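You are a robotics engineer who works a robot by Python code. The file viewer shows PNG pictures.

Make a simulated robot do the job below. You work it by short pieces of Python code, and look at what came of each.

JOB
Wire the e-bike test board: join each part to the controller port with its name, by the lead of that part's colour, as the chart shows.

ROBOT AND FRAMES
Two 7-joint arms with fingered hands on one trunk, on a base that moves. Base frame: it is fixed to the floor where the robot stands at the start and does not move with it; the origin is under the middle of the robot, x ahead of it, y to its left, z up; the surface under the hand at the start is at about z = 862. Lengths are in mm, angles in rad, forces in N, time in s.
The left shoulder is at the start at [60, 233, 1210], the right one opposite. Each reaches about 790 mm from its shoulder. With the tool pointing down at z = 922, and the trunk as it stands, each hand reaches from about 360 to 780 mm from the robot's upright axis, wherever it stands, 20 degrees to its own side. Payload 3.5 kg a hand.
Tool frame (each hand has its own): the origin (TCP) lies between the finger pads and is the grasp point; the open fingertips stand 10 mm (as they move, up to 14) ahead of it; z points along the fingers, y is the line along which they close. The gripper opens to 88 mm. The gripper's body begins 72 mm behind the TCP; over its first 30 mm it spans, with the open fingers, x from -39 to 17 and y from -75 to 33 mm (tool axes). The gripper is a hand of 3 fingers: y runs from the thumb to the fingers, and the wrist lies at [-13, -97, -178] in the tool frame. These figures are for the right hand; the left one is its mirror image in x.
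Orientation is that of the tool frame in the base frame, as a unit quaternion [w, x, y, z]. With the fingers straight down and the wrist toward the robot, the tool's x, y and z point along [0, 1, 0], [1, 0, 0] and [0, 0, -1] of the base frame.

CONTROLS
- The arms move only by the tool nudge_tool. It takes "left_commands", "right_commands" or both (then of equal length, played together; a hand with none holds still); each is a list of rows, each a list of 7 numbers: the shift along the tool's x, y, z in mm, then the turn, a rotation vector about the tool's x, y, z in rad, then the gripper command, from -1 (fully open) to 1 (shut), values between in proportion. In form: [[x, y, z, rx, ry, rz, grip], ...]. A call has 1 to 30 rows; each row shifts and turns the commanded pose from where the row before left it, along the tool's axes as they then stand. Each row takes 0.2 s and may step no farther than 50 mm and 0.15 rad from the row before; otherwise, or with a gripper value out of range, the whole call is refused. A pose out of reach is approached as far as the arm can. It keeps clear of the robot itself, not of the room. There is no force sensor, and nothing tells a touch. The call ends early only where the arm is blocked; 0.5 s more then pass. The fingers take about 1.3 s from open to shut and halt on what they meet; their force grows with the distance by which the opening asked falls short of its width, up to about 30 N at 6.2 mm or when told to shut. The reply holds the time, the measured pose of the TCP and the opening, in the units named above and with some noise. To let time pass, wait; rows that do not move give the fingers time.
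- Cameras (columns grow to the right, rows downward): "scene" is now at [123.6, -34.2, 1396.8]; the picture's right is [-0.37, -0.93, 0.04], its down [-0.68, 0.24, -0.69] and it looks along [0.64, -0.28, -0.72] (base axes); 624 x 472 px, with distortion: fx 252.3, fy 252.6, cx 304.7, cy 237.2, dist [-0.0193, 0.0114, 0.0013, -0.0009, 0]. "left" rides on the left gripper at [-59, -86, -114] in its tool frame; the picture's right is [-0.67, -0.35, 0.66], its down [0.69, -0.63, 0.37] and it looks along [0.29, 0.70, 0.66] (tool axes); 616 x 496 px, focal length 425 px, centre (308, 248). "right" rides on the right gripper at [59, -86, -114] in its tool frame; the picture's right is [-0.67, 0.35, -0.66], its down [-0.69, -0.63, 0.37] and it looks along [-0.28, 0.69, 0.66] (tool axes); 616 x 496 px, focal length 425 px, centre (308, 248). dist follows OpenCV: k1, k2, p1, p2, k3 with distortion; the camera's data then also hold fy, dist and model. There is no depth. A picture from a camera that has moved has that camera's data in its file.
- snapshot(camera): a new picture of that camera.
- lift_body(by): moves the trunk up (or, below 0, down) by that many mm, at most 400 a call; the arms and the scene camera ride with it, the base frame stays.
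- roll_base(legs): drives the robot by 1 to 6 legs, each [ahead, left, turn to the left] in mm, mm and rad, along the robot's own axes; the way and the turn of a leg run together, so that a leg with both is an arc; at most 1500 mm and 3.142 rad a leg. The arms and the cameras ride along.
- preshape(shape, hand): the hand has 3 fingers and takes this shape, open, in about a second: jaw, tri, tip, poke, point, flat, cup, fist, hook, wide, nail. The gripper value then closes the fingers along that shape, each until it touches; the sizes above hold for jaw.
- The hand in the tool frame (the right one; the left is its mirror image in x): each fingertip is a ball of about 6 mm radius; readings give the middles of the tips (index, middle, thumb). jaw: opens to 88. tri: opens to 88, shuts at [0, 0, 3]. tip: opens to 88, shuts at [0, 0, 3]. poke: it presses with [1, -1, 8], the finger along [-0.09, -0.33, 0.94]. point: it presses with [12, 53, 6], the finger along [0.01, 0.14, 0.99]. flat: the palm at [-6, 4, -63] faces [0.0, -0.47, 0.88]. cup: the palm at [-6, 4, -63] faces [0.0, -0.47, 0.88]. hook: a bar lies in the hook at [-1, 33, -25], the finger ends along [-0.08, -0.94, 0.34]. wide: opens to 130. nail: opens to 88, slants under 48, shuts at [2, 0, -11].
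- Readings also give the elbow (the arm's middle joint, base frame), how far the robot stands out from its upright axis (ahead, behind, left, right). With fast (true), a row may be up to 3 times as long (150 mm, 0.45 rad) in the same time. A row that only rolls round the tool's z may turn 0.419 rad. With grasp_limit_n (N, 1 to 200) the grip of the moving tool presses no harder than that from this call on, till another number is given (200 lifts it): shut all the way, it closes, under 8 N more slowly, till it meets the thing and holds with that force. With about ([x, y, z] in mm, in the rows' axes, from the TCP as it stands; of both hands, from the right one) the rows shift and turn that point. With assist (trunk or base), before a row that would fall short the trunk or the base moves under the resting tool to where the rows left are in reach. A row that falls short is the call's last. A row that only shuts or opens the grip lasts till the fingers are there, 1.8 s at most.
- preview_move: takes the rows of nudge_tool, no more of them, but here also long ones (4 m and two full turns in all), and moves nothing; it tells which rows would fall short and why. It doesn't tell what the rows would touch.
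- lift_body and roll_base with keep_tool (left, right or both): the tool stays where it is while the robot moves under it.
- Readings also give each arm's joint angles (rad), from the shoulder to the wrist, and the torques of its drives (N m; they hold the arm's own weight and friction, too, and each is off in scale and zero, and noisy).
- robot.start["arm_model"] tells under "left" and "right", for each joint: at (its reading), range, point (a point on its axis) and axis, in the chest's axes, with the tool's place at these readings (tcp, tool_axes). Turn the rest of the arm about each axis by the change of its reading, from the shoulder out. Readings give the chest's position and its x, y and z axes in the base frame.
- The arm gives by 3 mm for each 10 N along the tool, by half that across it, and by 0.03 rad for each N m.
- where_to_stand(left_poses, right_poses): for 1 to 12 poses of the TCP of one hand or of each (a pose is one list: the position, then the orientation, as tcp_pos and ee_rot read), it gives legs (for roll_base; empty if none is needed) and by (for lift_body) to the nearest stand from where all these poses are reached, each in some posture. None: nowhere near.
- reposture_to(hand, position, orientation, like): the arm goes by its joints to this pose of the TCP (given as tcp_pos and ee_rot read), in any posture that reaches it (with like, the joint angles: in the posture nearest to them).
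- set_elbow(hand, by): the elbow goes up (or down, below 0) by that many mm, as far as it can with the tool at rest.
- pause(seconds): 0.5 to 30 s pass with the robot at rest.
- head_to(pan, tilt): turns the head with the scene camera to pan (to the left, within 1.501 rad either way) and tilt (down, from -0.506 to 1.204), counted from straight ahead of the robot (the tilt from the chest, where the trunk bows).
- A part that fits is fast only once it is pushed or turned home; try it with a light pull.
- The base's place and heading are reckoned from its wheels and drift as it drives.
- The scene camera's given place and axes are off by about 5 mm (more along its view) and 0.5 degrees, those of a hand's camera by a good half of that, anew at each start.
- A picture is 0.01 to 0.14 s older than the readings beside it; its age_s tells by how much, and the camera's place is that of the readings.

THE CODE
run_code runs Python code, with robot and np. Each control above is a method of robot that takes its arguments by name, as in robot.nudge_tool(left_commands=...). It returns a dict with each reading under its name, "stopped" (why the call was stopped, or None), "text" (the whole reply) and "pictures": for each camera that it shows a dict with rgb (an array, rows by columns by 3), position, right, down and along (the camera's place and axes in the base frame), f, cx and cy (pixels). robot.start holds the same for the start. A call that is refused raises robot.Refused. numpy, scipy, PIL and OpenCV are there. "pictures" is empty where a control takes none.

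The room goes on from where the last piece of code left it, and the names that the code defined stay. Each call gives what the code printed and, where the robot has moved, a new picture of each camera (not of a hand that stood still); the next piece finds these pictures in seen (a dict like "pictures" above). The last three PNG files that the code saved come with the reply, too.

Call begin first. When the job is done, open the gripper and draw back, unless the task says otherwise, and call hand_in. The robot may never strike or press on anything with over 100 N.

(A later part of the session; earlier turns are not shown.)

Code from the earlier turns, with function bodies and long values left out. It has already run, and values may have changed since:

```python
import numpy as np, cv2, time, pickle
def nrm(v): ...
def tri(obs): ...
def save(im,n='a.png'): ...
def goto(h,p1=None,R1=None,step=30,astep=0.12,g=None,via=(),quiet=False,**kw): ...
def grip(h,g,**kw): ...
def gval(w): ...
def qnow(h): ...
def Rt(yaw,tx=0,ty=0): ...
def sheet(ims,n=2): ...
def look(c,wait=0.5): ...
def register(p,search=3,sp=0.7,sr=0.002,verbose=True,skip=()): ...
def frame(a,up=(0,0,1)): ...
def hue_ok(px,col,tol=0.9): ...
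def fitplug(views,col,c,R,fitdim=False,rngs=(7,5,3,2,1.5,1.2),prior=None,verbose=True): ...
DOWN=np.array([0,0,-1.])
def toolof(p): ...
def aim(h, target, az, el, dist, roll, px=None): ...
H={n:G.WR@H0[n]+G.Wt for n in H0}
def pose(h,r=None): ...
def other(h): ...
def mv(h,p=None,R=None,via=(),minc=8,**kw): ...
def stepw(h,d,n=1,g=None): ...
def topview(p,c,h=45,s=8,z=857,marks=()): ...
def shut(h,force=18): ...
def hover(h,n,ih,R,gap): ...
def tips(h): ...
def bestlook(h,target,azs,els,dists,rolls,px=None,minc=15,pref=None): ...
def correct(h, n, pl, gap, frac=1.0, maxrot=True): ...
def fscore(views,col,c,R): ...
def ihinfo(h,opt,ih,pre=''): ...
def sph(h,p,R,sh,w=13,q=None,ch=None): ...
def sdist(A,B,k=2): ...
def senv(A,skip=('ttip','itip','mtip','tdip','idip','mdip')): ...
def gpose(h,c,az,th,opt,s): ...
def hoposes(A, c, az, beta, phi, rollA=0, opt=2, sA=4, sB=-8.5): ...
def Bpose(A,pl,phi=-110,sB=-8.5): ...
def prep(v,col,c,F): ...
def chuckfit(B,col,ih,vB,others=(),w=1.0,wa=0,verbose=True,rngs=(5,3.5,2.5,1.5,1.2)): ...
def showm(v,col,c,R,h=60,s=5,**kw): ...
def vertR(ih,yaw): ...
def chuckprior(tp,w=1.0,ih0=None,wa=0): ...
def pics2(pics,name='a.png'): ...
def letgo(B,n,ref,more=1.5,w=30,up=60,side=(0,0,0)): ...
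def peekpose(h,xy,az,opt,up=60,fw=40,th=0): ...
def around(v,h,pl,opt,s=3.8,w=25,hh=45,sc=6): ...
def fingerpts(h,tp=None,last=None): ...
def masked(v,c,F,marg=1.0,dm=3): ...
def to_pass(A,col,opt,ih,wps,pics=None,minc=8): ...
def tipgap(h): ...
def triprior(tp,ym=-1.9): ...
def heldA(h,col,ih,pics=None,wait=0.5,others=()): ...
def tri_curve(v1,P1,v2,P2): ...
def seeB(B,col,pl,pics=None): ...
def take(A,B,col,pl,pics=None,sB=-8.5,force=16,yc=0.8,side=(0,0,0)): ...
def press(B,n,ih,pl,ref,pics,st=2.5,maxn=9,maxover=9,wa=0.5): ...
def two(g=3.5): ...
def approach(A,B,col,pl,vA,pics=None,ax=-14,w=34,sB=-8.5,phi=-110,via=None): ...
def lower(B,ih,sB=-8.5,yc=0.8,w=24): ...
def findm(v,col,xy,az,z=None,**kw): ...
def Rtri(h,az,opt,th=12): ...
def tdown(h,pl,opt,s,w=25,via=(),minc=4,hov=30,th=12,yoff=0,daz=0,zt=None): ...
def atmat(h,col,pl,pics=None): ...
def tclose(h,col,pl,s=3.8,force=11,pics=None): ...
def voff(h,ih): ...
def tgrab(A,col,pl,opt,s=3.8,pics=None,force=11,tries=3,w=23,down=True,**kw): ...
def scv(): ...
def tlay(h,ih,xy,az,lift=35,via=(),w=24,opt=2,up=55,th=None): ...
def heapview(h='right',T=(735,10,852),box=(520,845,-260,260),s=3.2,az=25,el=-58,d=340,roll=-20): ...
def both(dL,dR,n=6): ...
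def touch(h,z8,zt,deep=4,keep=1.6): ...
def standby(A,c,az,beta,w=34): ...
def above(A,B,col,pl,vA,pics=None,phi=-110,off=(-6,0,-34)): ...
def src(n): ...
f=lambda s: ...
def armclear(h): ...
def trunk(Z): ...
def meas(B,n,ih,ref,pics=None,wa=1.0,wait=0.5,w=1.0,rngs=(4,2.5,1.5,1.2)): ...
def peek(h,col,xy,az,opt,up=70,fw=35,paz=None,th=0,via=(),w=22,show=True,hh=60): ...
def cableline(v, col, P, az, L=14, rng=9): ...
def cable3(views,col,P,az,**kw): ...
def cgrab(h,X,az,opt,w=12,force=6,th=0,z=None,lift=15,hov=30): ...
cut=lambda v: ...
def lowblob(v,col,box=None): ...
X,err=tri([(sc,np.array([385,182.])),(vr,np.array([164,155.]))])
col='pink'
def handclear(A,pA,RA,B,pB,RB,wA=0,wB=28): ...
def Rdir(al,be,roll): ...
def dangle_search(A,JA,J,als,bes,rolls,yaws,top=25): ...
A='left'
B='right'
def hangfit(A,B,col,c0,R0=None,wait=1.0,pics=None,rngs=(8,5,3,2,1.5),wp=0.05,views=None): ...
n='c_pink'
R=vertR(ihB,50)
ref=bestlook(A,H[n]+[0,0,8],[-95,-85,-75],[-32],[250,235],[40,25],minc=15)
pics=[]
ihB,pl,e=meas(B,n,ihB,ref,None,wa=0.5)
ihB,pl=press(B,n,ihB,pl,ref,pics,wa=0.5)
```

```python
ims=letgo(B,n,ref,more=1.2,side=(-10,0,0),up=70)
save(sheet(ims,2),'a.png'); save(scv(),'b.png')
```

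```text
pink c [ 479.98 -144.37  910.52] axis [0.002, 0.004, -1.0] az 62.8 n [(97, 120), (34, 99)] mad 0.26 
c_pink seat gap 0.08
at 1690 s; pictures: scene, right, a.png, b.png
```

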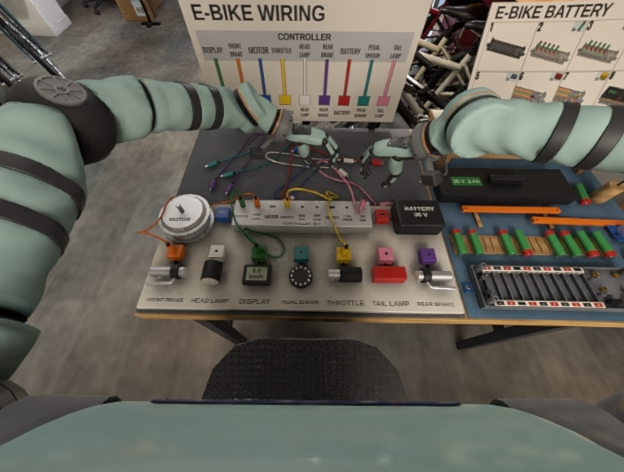

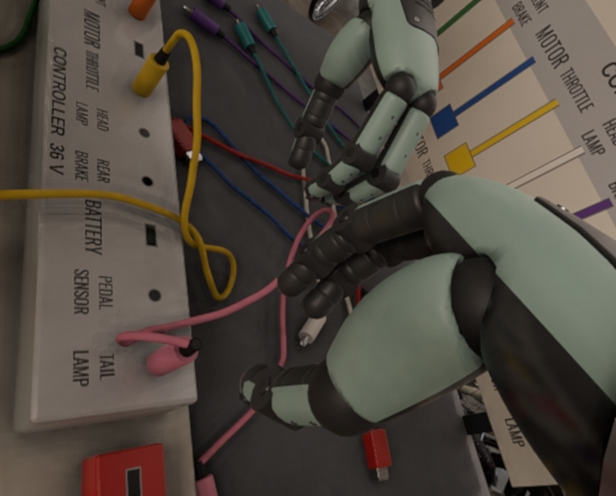

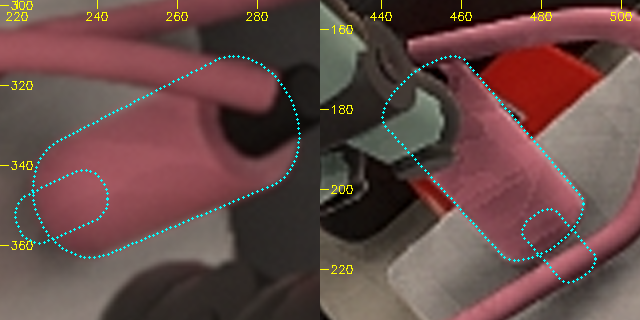

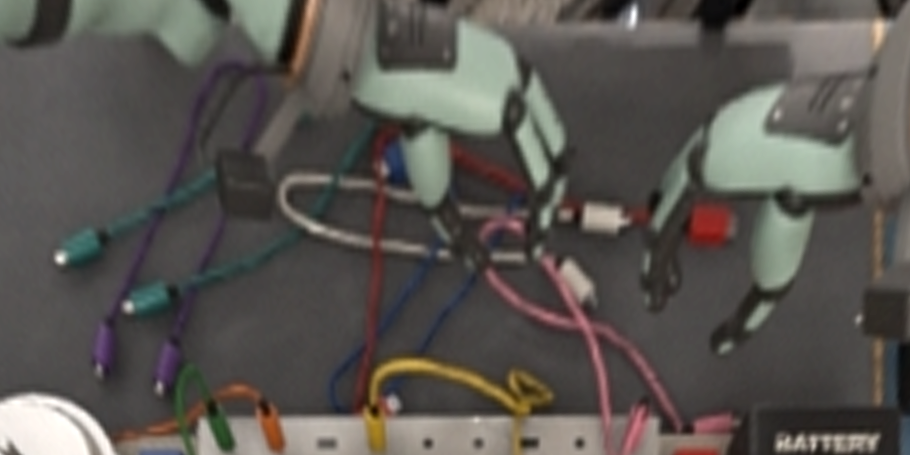

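```python
P=[562,-168,856]
p,R=peekpose('right',P,-40,2,up=120,fw=45); mv('right',p,R,quiet=True); v1=register(look('right'),verbose=False)
mv('right',[500,-380,1060],Rt(50),quiet=True)
trunk(1150)
p,R=peekpose('left',P,210,1,up=85,fw=30); mv('left',p,R,via=[([590,-40,1020],Rt(-60))],quiet=True); v2=register(look('left'),verbose=False); print(qnow('left'),armclear('left'))
X,d=cable3([v1,v2],'pink',P,210)
save(sheet([topview(v1,X,70,5,X[2],[(X,2)]),topview(v2,X,70,5,X[2],[(X,2)])]),'a.png')
```

```text
trunk [  15.  -13. 1147.] (132.1, 'arm13', 'rel_c_orange') (164.9, 'arm13', 'stand')
[ 2.1   0.11 -2.28  0.88 -0.3   0.57  2.42] (163.4, 'arm13', 'rel_c_pink')
Traceback (most recent call last):
  File "code266", line 6, in <module>
    X,d=cable3([v1,v2],'pink',P,210)
        ~~~~~~^^^^^^^^^^^^^^^^^^^^^^
RuntimeError: cable not seen
at 1700 s; pictures: scene, right, left
```

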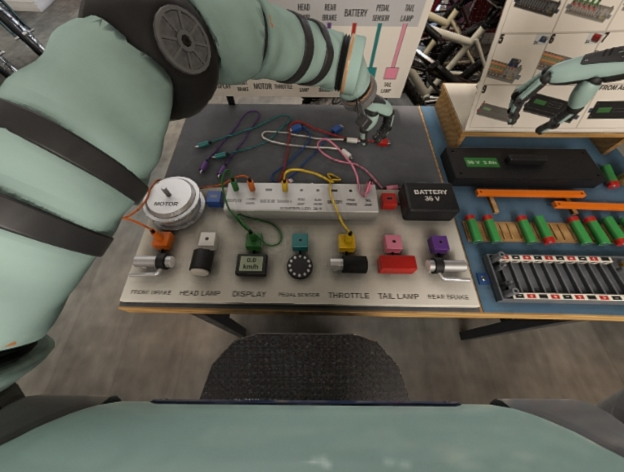

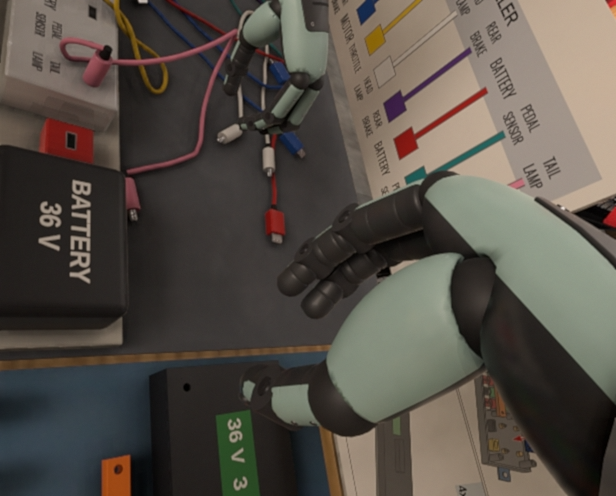

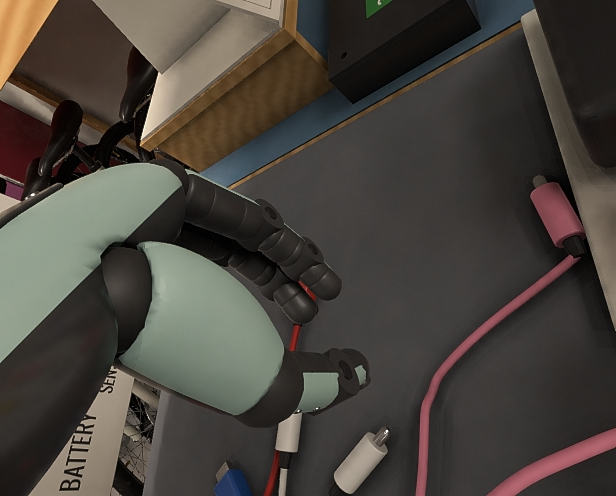

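```python
save(sheet([topview(v1,P,75,5,855,[]),topview(v2,P,75,5,855,[])]),'a.png'); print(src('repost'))
```

```text
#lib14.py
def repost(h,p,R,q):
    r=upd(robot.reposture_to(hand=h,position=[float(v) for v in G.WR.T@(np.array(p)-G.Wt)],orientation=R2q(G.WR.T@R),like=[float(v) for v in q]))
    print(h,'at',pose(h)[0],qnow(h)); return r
at 1700 s; pictures: a.png
```

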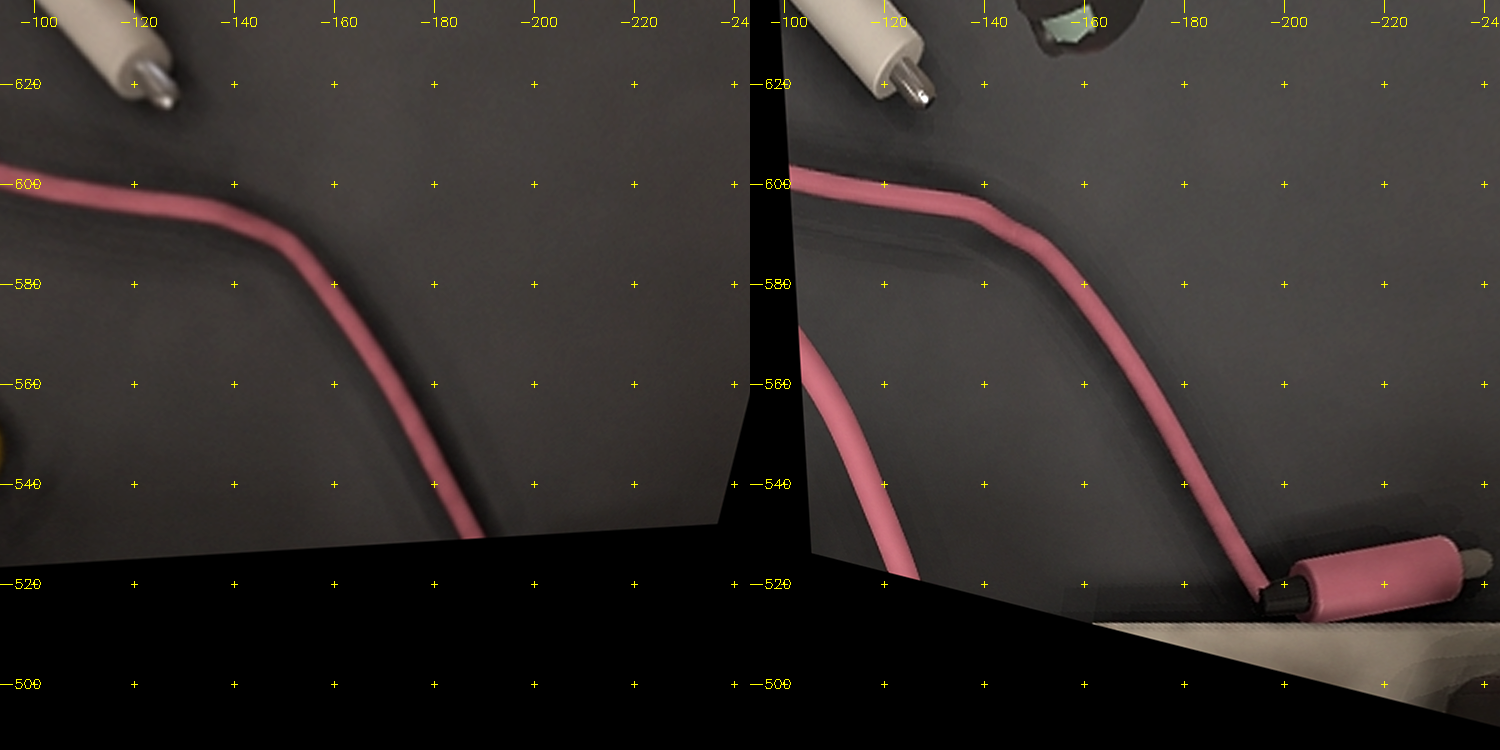

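```python
cgrab('left',[562,-170,854.5],210,1,w=14,force=6,lift=15)
```

```text
touch at 859.8 over 3.2 now 859.9
   down err [-1.11  0.55 -0.7 ] [ 1.98  0.04 -2.3   0.93 -0.26  0.33  2.49]
width 0.0 [[-7.4, -2.3, 1.5], [6.1, 1.2, 4.4], [-1.0, -7.7, 4.0]]
w 0.0 i [-6.6 -3.1  2. ] m [7.2 1.4 5.9] t [ 0.1 -5.3  4.4]
at 1710 s; pictures: scene, left, b.png
```

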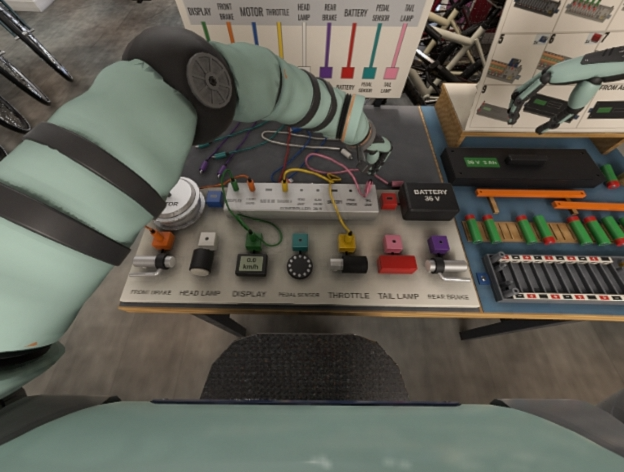

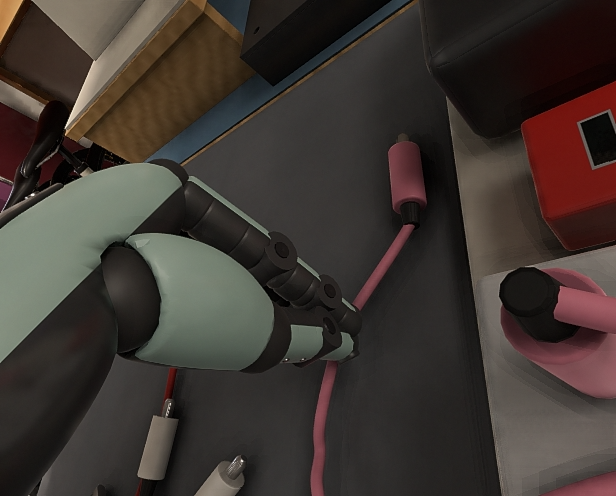

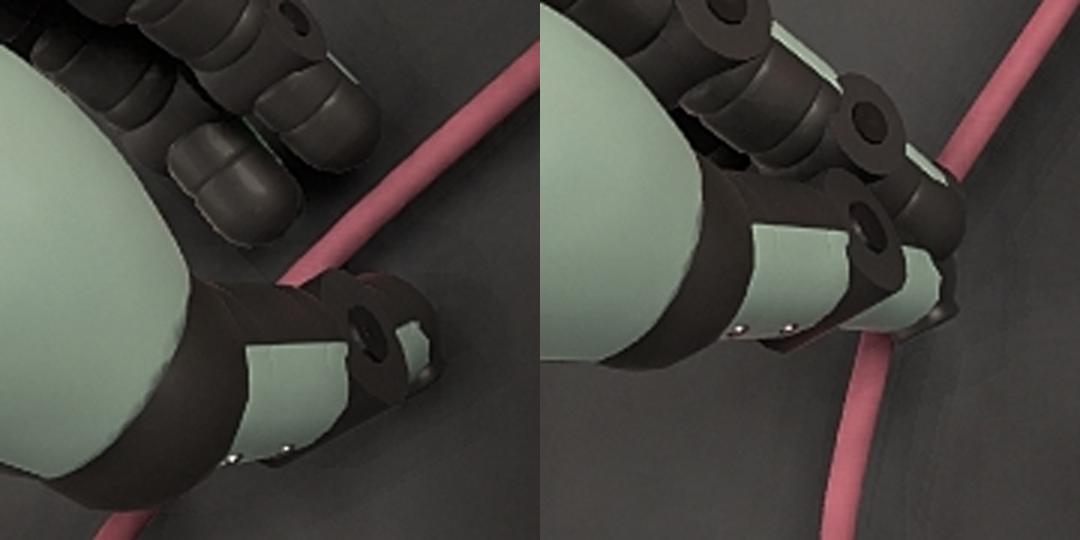

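```python
stepw('left',[6,0,35],4); print(tips('left'))
```

```text
w 0.0 i [-6.6 -3.1  2. ] m [7.2 1.4 5.9] t [ 0.1 -5.3  4.4]
at 1712 s; pictures: scene, left
```

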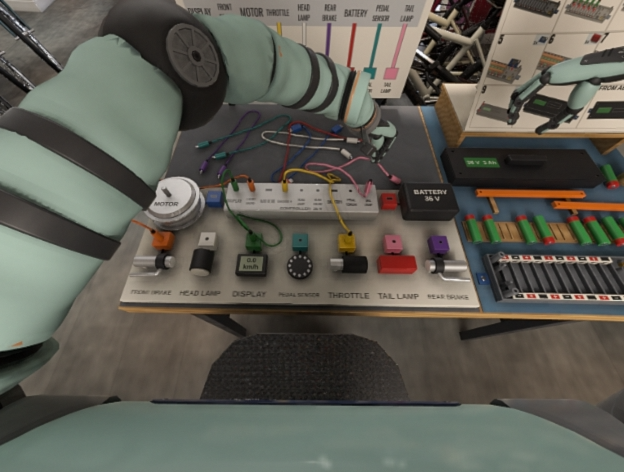

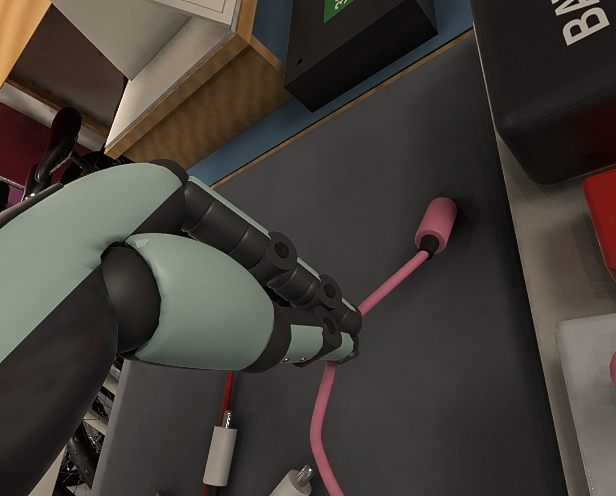

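```python
p,R=pose('left'); mv('left',[590,-140,990],Rt(-65),step=10,quiet=True); print(tips('left'),qnow('left'))
p,R=pose('left'); T=p+R@[-40,10,55]
vl=register(look('left',1.0),verbose=False)
pp,RR=aim('right',T,45,-25,260,-20,(146,200)); mv('right',pp,RR,quiet=True); vr=register(look('right'),verbose=False)
save(sheet([vl,vr]),'a.png')
```

```text
w 0.0 i [-6.6 -3.1  2. ] m [7.2 1.4 5.9] t [ 0.1 -5.3  4.4] [ 2.13  0.22 -2.17  0.9  -0.4   0.71  2.31]
at 1718 s; pictures: scene, right, left, a.png
```

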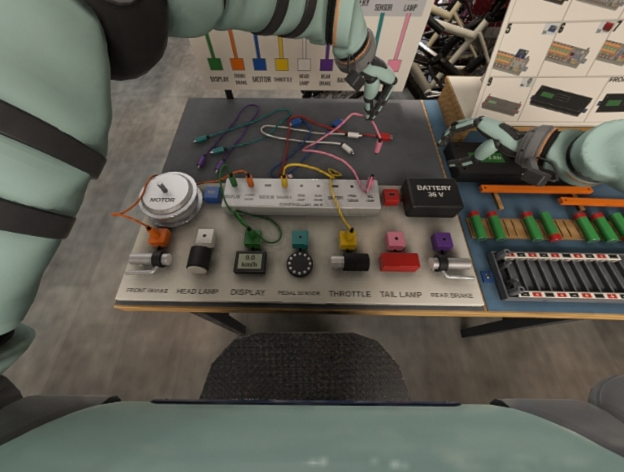

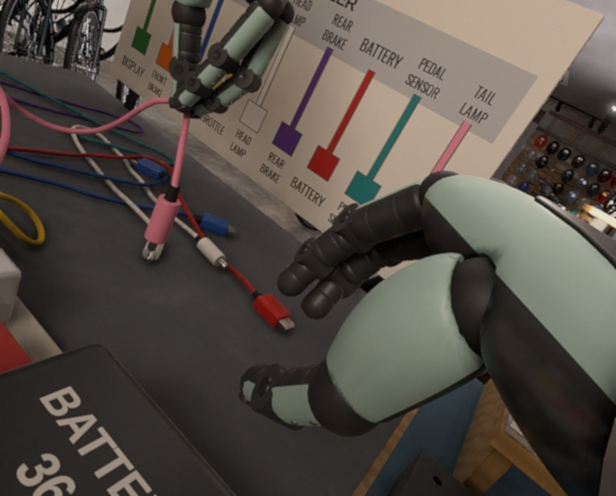

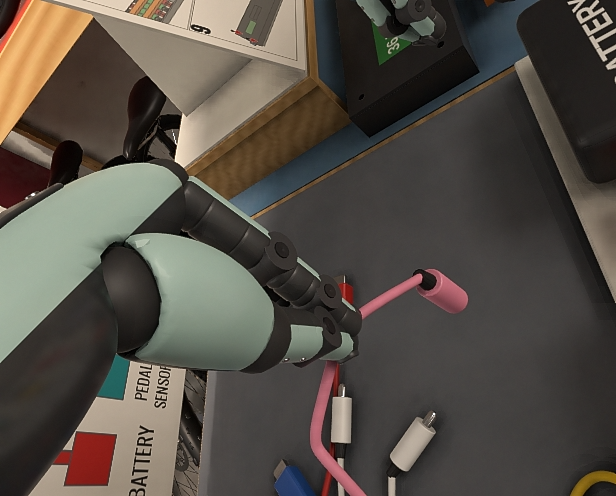

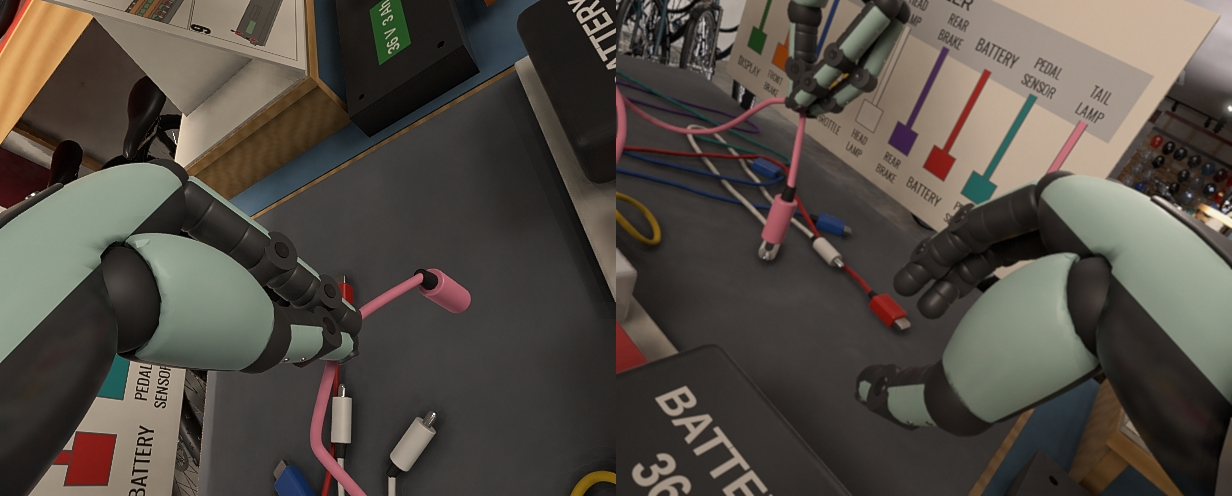

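```python
J,e1=tri([(vl,np.array([420,275.])),(vr,np.array([175,188.]))]); p,R=toolof(vl); JA=R.T@(J-p); print(J,e1,JA)
o=dangle_search('left',JA,[570,-130,1010],[-130,-110,-90,-70],[0,15,30],[-40,-20,0,20],[35,50,65,80],top=16)
```

```text
[ 569.65 -168.53  945.22] [array([-1. , -0.4]), array([-0.8,  0.2])] [-30.25  19.35  44.08]
(np.float64(0.19), np.float64(23.5), -70, 30, -40, 35, ('itip', 'idip'), [0.9, 0.44], [9.0, -56.0, 8.0])
(np.float64(2.42), np.float64(23.2), -70, 15, -40, 35, ('itip', 'itip'), [0.89, 0.45], [8.0, -52.0, 22.0])
(np.float64(3.67), np.float64(19.8), -70, 0, -40, 35, ('itip', 'itip'), [0.88, 0.48], [5.0, -45.0, 34.0])
at 1718 s; pictures: none, as the robot has not moved
```

```python
o=dangle_search('left',JA,[560,-130,1010],[-140,-120,-100,-80,-60,-40],[0,15,30,45],[-70,-50,-30,-10,10],[0,15,30,50,70,90,105],top=24)
```

```text
(0.0, np.float64(23.0), -120, 45, -70, 0, ('itip', 'ipip'), [0.93, 0.38], [-21.0, -52.0, -6.0])
(0.0, np.float64(32.8), -100, 30, -70, 0, ('itip', 'idip'), [1.0, 0.03], [-2.0, -56.0, 8.0])
(0.0, np.float64(26.2), -100, 30, -70, 15, ('itip', 'idip'), [0.96, 0.29], [-2.0, -56.0, 8.0])
(0.0, np.float64(27.7), -100, 45, -50, 0, ('itip', 'ipip'), [0.97, 0.25], [-14.0, -55.0, -6.0])
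(0.0, np.float64(21.1), -100, 45, -30, 0, ('itip', 'ipip'), [0.89, 0.46], [-26.0, -50.0, -9.0])
(0.0, np.float64(35.3), -80, 45, -50, 0, ('itip', 'itip'), [1.0, -0.09], [5.0, -56.0, -6.0])
(0.0, np.float64(30.0), -80, 45, -50, 15, ('itip', 'itip'), [0.99, 0.17], [5.0, -56.0, -6.0])
(0.0, np.float64(22.4), -80, 45, -50, 30, ('itip', 'ipip'), [0.91, 0.42], [5.0, -56.0, -6.0])
(0.0, np.float64(31.0), -80, 45, -30, 0, ('itip', 'idip'), [0.99, 0.12], [-7.0, -56.0, -9.0])
(0.0, np.float64(23.8), -80, 45, -30, 15, ('itip', 'ipip'), [0.93, 0.38], [-7.0, -56.0, -9.0])
(0.0, np.float64(25.1), -80, 45, -10, 0, ('itip', 'idip'), [0.95, 0.32], [-18.0, -52.0, -14.0])
(0.0, np.float64(28.1), -60, 45, -10, 0, ('idip', 'thenar'), [1.0, -0.02], [1.0, -55.0, -14.0])
(0.0, np.float64(27.3), -60, 45, -10, 15, ('itip', 'idip'), [0.97, 0.24], [1.0, -55.0, -14.0])
(0.0, np.float64(19.8), -100, 30, -70, 30, ('itip', 'idip'), [0.85, 0.53], [-2.0, -56.0, 8.0])
(0.0, np.float64(19.8), -60, 45, -10, 30, ('itip', 'ipip'), [0.88, 0.48], [1.0, -55.0, -14.0])
(np.float64(0.02), np.float64(22.6), -40, 45, 10, 15, ('ipip', 'thenar'), [1.0, 0.07], [10.0, -52.0, -21.0])
(np.float64(0.02), np.float64(23.3), -40, 45, 10, 30, ('mtip', 'ipip'), [0.95, 0.33], [10.0, -52.0, -21.0])
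(np.float64(0.03), np.float64(32.2), -100, 45, -70, 0, ('itip', 'itip'), [1.0, 0.04], [-2.0, -56.0, -6.0])
(np.float64(0.03), np.float64(25.6), -100, 45, -70, 15, ('itip', 'ipip'), [0.96, 0.29], [-2.0, -56.0, -6.0])
(0.0, np.float64(19.7), -100, 45, -50, 15, ('itip', 'ipip'), [0.87, 0.5], [-14.0, -55.0, -6.0])
(np.float64(0.03), np.float64(29.1), -60, 45, -30, 0, ('idip', 'thenar'), [0.97, -0.22], [13.0, -55.0, -9.0])
(np.float64(0.03), np.float64(33.1), -60, 45, -30, 15, ('itip', 'itip'), [1.0, 0.04], [13.0, -55.0, -9.0])
(np.float64(0.03), np.float64(26.5), -60, 45, -30, 30, ('itip', 'ipip'), [0.96, 0.29], [13.0, -55.0, -9.0])
(np.float64(0.03), np.float64(23.1), -40, 30, 10, 0, ('imcp', 'lens'), [0.97, -0.24], [13.0, -54.0, -10.0])
at 1718 s; pictures: none, as the robot has not moved
```

```python
pics=[]
trunk(1180)
J=np.array([540,-170,1030.]); RA=Rdir(-75,45,-40); RB=Rt(20)
grip(B,gval(32)); mv(B,J+[-10,-110,60],RB,quiet=True)
mv(A,J-RA@JA,RA,step=12,astep=0.07,quiet=True); print(qnow(A),tips(A))
mv(B,J+[-12,-30,35],RB,step=15,quiet=True); print(qnow(B))
vB=register(look(B,1.5),verbose=False); vA=register(look(A,0),verbose=False)
c0=J-[0,0,24]; R0=frame(DOWN,(1,0,0))
save(sheet([showm(prep(x,col,c0,[]),col,c0,R0,h=90,s=3) for x in(vA,vB)]),'a.png')
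```

```text
trunk [   3.  -14. 1181.] (208.0, 'arm13', 'rel_c_yellow') (127.6, 'arm13', 'nb')
[ 1.65  0.69 -1.66  1.74 -0.08 -0.54  2.58] w 0.0 i [-6.6 -3.1  2. ] m [6.2 1.7 5.5] t [ 0.1 -5.3  4.4]
[ 2.02  1.29 -1.88  1.94  1.66 -0.88  1.08]
at 1731 s; pictures: scene, right, left, a.png
```

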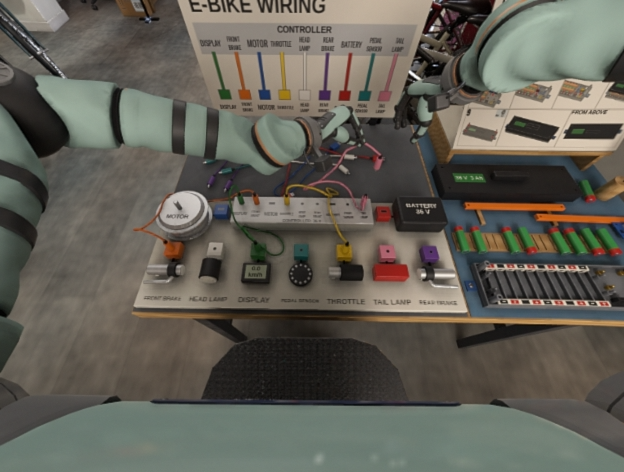

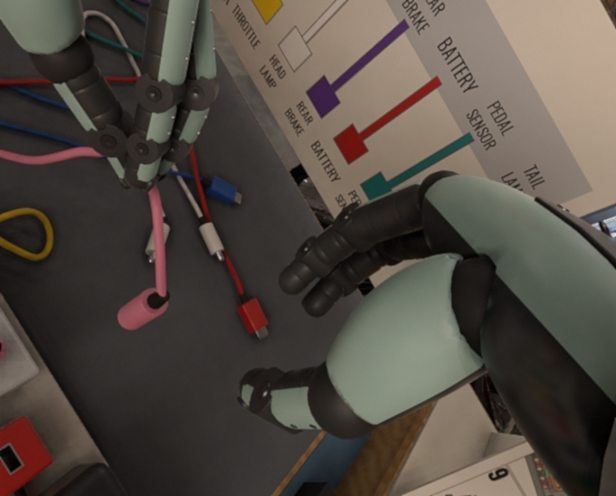

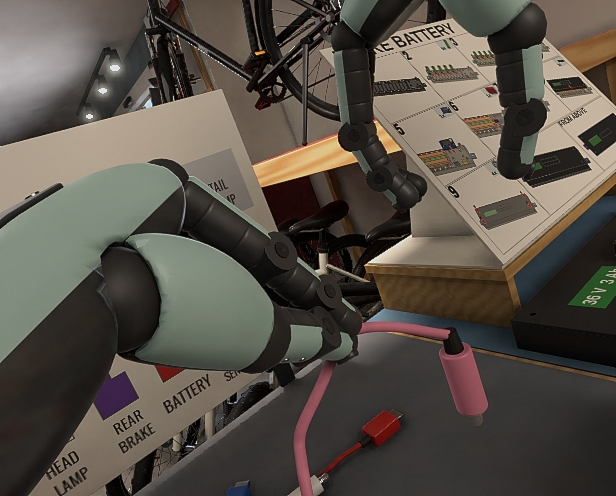

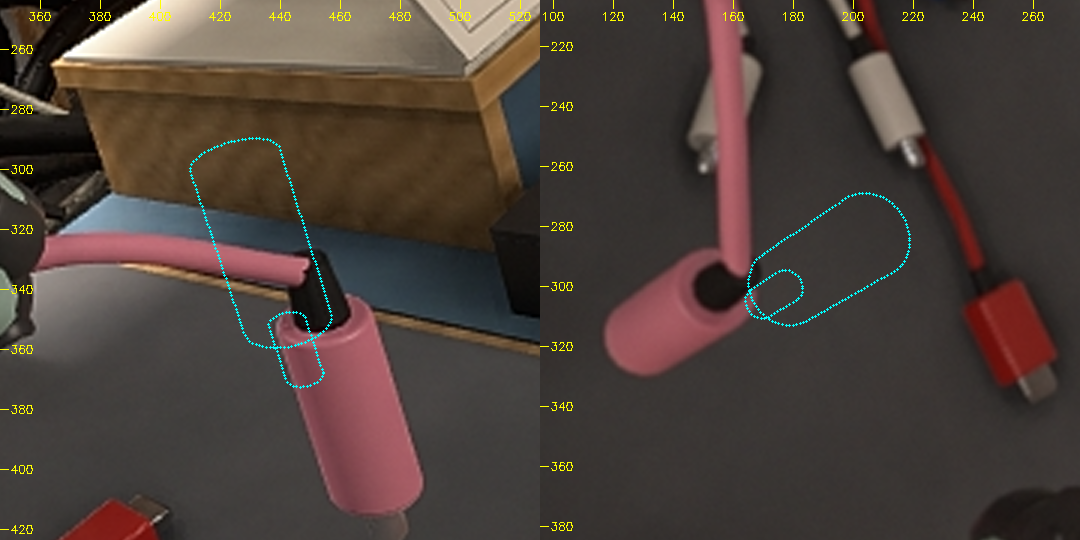

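```python
code='''
def blob(v,col,uv,r=70,thick=5.5):
    sc=v['f']/150.; m=hue_ok(cv2.GaussianBlur(v['rgb'].astype(np.float32),(0,0),1),col).astype(np.uint8); dt=cv2.distanceTransform(m,cv2.DIST_L2,5)
    yy,xx=np.mgrid[:m.shape[0],:m.shape[1]]; dt[np.hypot(xx-uv[0],yy-uv[1])>r]=0; s=dt>dt.max()*0.8; return np.array([xx[s].mean(),yy[s].mean()])
def descend(A,B,col,pl,yaw,pics=None,zc=10.6,w=22):
    RB=Rt(yaw); pB=pl[0]-RB@[0,0.8,zc]; c=min(handclear(A,*pose(A),B,pB+[0,0,d],RB) for d in(0,20)); print('hand clearance',c,'stub dir in B',(RB.T@nrm(np.r_[(pose(A)[0]-pl[0])[:2],0])).round(2))
    if c[0]<3: raise RuntimeError('too close')
    mv(B,pB+[0,0,26],RB,step=10,minc=3,quiet=True); ih,pl=hangfit(A,B,col,*pl,pics=pics)
    d=ih[0]-[0,0.8,zc]; stepw(B,pose(B)[1]@d,5); grip(B,gval(w))
    for k in range(3):
        ih,pl=hangfit(A,B,col,*pl,pics=pics,wp=0.2,rngs=(6,4,2.5,1.5),wait=0.5); d=ih[0]-[0,0.8,zc]
        if np.abs(d).max()<1.0 or np.abs(d).max()>7: break
        stepw(B,pose(B)[1]@d*0.8,2)
    return ih,pl
def close2(A,B,col,pl,pics=None,force=14):
    shut(B,force); print(tips(B),np.round(tipgap(B),1))
    return hangfit(A,B,col,*pl,pics=pics,wp=0.2,rngs=(6,4,2.5,1.5),wait=0.5)
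'''
open('lib74.py','w').write(code); exec(code)
pics=[]
J,e1=tri([(vA,np.array([450,332.])),(vB,np.array([162,294.]))]); print(J,e1)
ihB,pl=hangfit(A,B,col,J-[0,0,23],pics=pics,wait=0.5)
ihB,pl=descend(A,B,col,pl,8,pics)
pics2(pics)
```

```text
[ 526.27 -164.3  1007.76] [array([1.3, 0.4]), array([ 0.7, -0.9])]
   at [ 528.1 -164.5  984.1] [-0.01, 0.01, -1.0] in B [34.8 10.9 80.1] [0.02, -0.0, 1.0] sc [35, 100]
hand clearance (np.float64(22.001190469006314), 'itip', 'ipip') stub dir in B [0.97 0.25 0.  ]
   at [ 529.4 -165.   980.6] [-0.01, 0.02, -1.0] in B [-0.4  1.6 38.5] [0.01, -0.01, 1.0] sc [29, 78]
   at [ 531. -166.  977.] [-0.07, 0.05, -1.0] in B [-1.1  2.1 13.9] [0.05, -0.07, 1.0] sc [33, 74]
   at [ 528.1 -162.2  980. ] [-0.01, 0.01, -1.0] in B [ 3.6 -2.3 10.2] [0.01, -0.01, 1.0] sc [39, 106]
   at [ 529.4 -163.3  978.4] [-0.04, 0.04, -1.0] in B [-0.9  3.3 10.1] [0.04, -0.03, 1.0] sc [39, 98]
at 1741 s; pictures: scene, right, a.png
```

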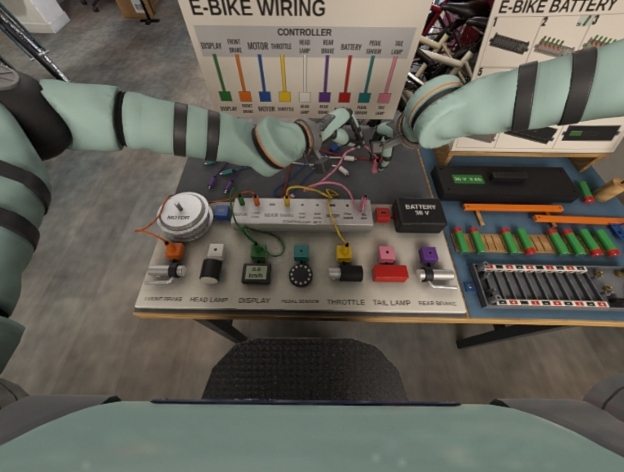

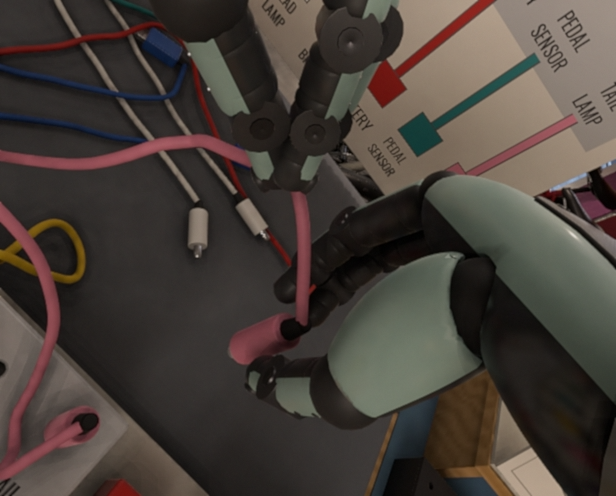

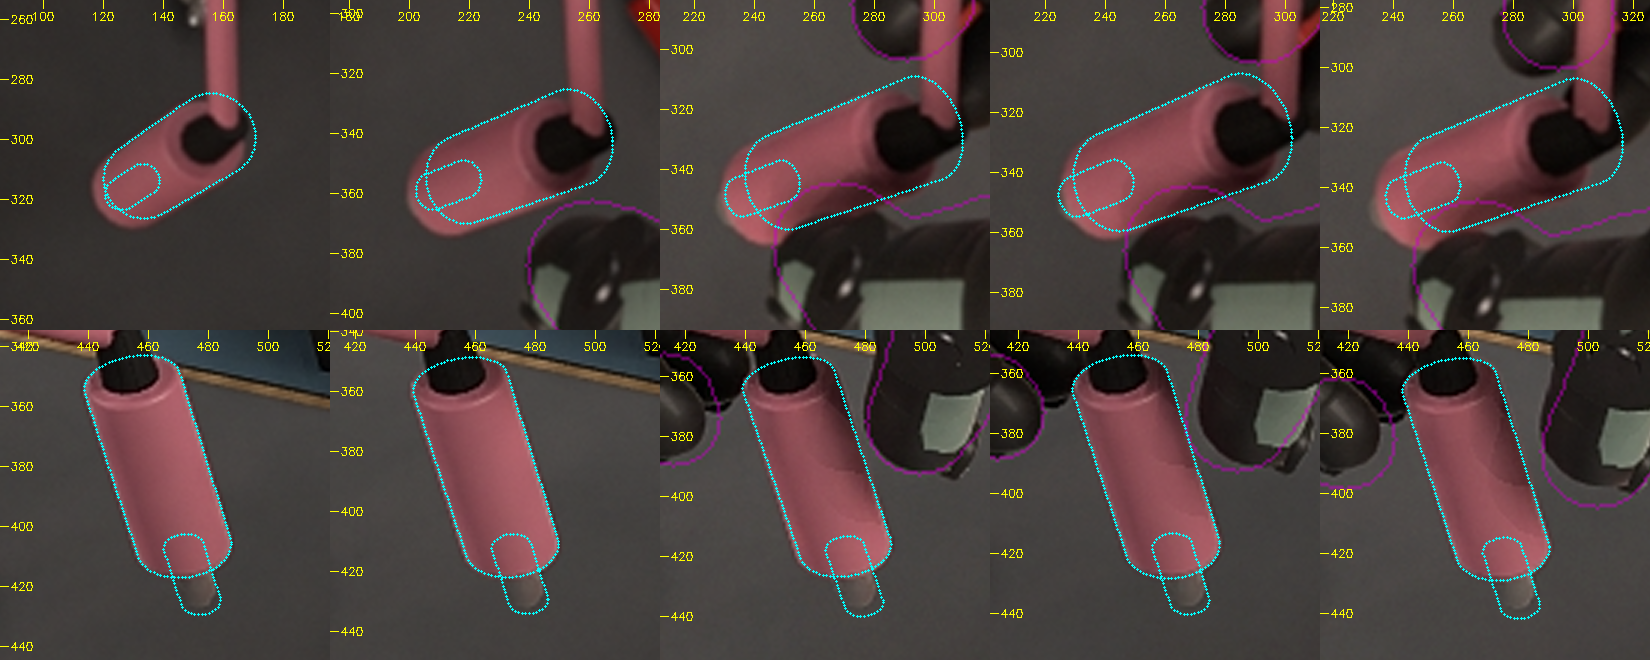

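```python
code='''
def ownfit(B,col,ih,y0=None,x0=None,pics=None,wait=0.5,rngs=(9,6,4,2.5,1.5)):
    vB=look(B,wait); tb=toolof(vB); t,R=tb; c0=t+R@ih[0]; R0=R@ih[1]; v=prep(vB,col,c0,[fingerpts(B,tb),fingerpts(other(B))])
    def pr(c,Rp_):
        cl=R.T@(c-t); return np.r_[(cl-ih[0])*0.05,0 if y0 is None else (cl[1]-y0)*2,0 if x0 is None else (cl[0]-x0)*2,(Rp_[:,2]-DOWN)*15]
    q=fitplug([v],col,c0,R0,prior=pr,verbose=False,rngs=rngs); ih=(R.T@(q[0]-t),R.T@q[1]); print('   own',ih[0].round(1),ih[1][:,2].round(2).tolist(),'sc %d'%fscore([v],col,*q))
    if pics is not None: pics.append(showm(v,col,*q,h=55,s=3))
    return ih,q
'''
open('lib75.py','w').write(code); exec(code)
pics=[]
ih0=(np.array([0,0.8,13.]),ihB[1])
ihB,pl=ownfit(B,col,ih0,y0=0.0,pics=pics)
ihx,_=ownfit(B,col,ih0,pics=pics,wait=0)
vA=look(A,0); tA=prep(vA,col,pl[0],[]); pics.append(showm(tA,col,*pl,h=55,s=3))
save(sheet(pics,3),'a.png'); print(tips(B))
```

```text
own [ 0.7 -0.3 16. ] [0.03, -0.04, 1.0] sc 65
   own [ 2.2 -2.7 12.6] [-0.01, -0.01, 1.0] sc 76
w 22.0 i [ 6.7 18.   3. ] m [-6.9 17.5  4.5] t [  0.3 -18.3   2.1]
at 1742 s; pictures: scene, a.png
```

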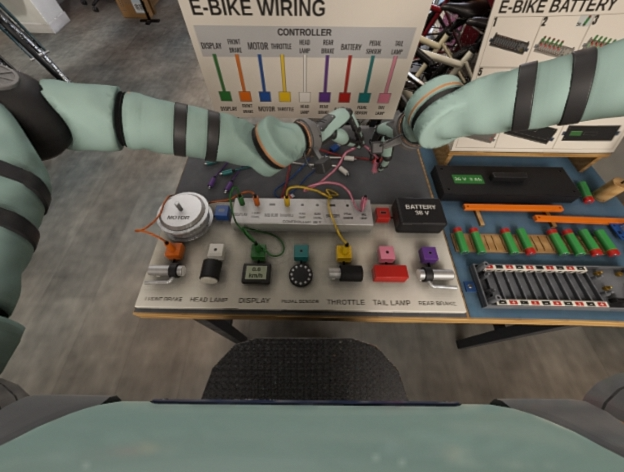

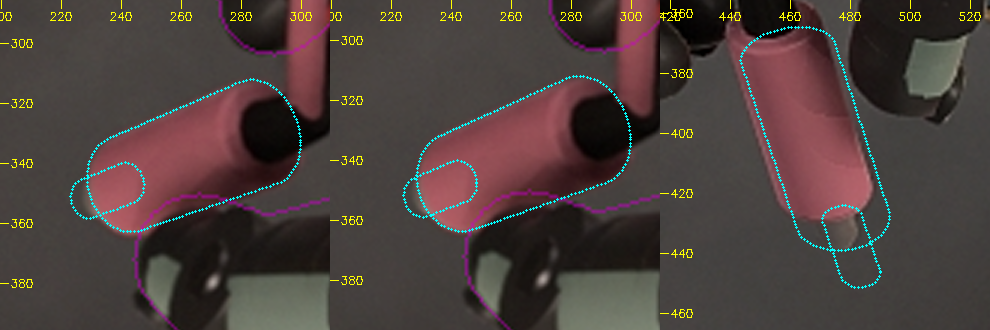

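```python
pics=[]
stepw(B,pose(B)[1]@[1.8,-2.8,2.6],2)
ihB,pl=ownfit(B,col,(np.array([0,0.5,10.6]),ihB[1]),pics=pics)
vA=look(A,0); pics.append(showm(prep(vA,col,pl[0],[]),col,*pl,h=55,s=3))
shut(B,14); print(tips(B),tipgap(B))
vB=look(B); ihB,pl,V=chuckfit(B,col,ihB,vB,wa=0.3); pics.append(showm(V[0],col,*pl,h=55,s=3))
vA=look(A,0); pics.append(showm(prep(vA,col,pl[0],[]),col,*pl,h=55,s=3))
save(sheet(pics,4),'a.png')
```

```text
own [-0.2  1.3 10.6] [0.01, -0.02, 1.0] sc 81
width 6.4 [[7.6, 10.1, 3.0], [-7.8, 5.0, 2.4], [0.0, -6.7, 2.4]]
w 6.4 i [ 7.6 10.1  3. ] m [-7.8  5.   2.4] t [ 0.  -6.7  2.4] (np.float64(14.25), np.float64(0.4249999999999998))
pink c [ 526.56 -159.84  977.07] axis [-0.049, -0.012, -0.999] az -166.5 n [(53, 130)] mad 0.20 
   in B [1.92 1.67 9.45] [-0.012, -0.053, 0.999] w 5.0
at 1746 s; pictures: scene, right, a.png
```

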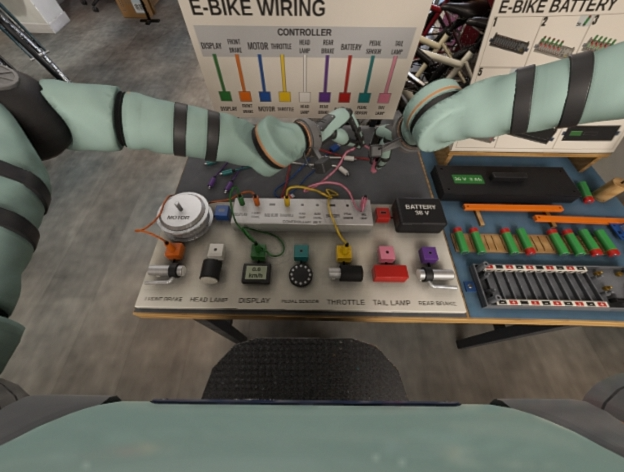

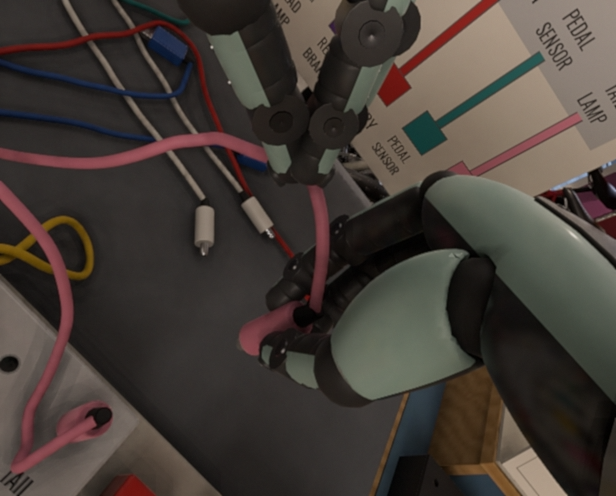

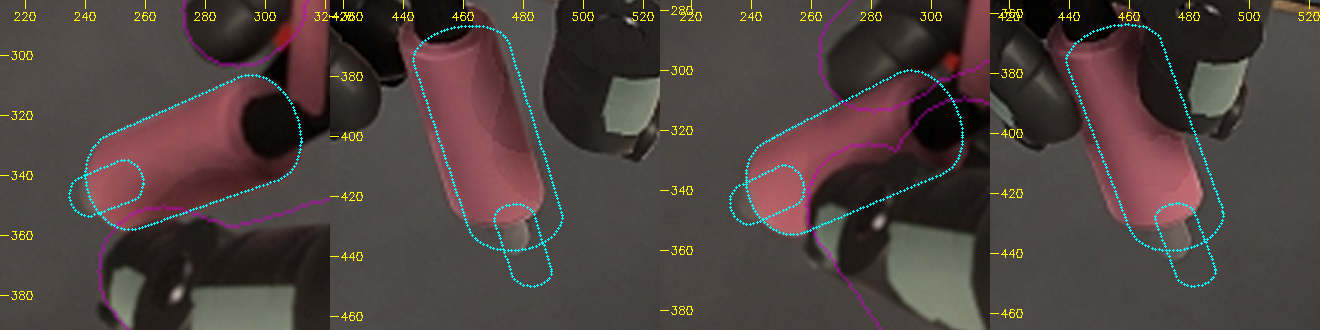

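```python
pics=[]
print(tips(B)); grip(B,gval(19)); stepw(B,pose(B)[1]@[1.3,0,-0.3],2)
ihB,pl=ownfit(B,col,(np.array([0,0.5,10.6]),ihB[1]),pics=pics)
shut(B,13); print(tips(B),tipgap(B))
vB=look(B); ihB,pl,V=chuckfit(B,col,ihB,vB,wa=0.3); pics.append(showm(V[0],col,*pl,h=55,s=3)); print(tips(B))
save(sheet(pics,2),'a.png')
```

```text
w 5.0 i [ 8.5 11.1  3.2] m [-7.8  5.   2.4] t [ 0.  -6.7  2.4]
   own [-0.6  0.1 11. ] [-0.01, -0.0, 1.0] sc 62
width 6.6 [[7.6, 6.6, 3.7], [-6.0, 7.5, 3.5], [0.1, -11.5, 3.1]]
w 6.6 i [7.6 6.6 3.7] m [-6.   7.5  3.5] t [  0.1 -11.5   3.1] (np.float64(18.55), np.float64(-2.225))
pink c [ 525.03 -162.62  974.55] axis [-0.066, -0.079, -0.995] az -130.0 n [(42, 129)] mad 0.20 
   in B [-2.03 -0.35 12.22] [-0.077, -0.078, 0.994] w 5.2
w 5.2 i [6.6 5.5 3.9] m [-8.1  7.2  3. ] t [-0.8 -9.3  1.9]
at 1751 s; pictures: scene, a.png
```

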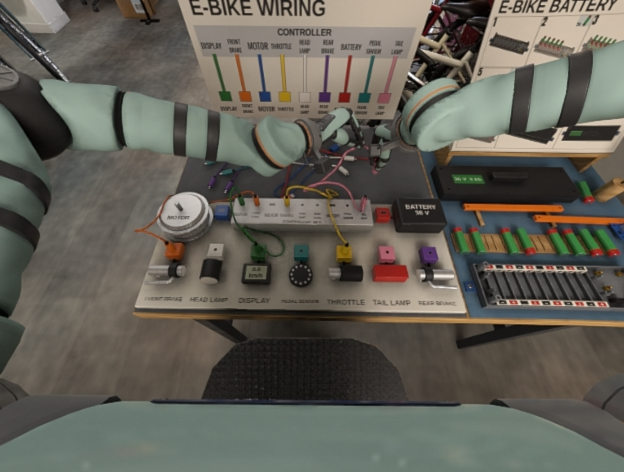

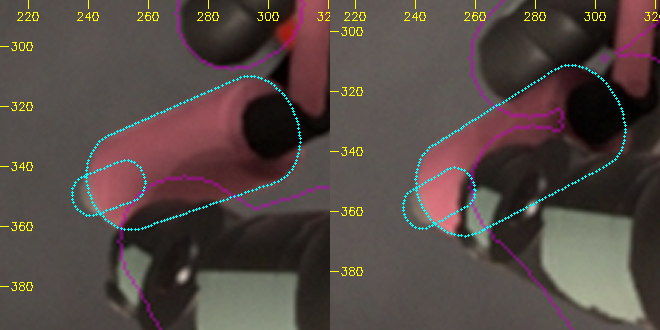

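```python
pics=[]
grip(A,gval(20)); pA,RA=pose(A); goto(A,pA-RA[:,2]*45+[0,10,0],RA,step=10,quiet=True); print(tips(B))
mv(A,[520,80,1080],Rdir(-70,50,0),quiet=True); print(qnow(A))
n='s_pink'; R=vertR(ihB,48)
mv(B,[400,-300,1120],R,via=[([500,-230,1080],Rt(30))],step=14,astep=0.07,quiet=True); print(tips(B),qnow(B)); s1=look('scene',0)
mv(B,hover(B,n,ihB,R,70),R,via=[([345,-230,1060],R)],step=14,astep=0.07,quiet=True); print(tips(B),qnow(B))
save(s1['rgb'],'a.png')
```

```text
w 5.6 i [7.  7.  3.1] m [-8.1  7.2  3. ] t [-0.8 -9.3  1.9]
[ 1.19  1.19 -1.06  1.8  -0.68  0.47  1.89]
w 3.5 i [8.  5.9 4. ] m [-8.1  7.2  3. ] t [-0.8 -9.3  1.9] [ 1.97  1.92 -1.73  2.14  2.46 -1.01 -0.09]
w 3.5 i [8.  7.  3.9] m [-8.1  7.2  3. ] t [ 0.1 -8.6  1.7] [ 1.75  1.64 -1.88  2.48  1.31 -0.52  0.73]
at 1764 s; pictures: scene, right, left, a.png
```

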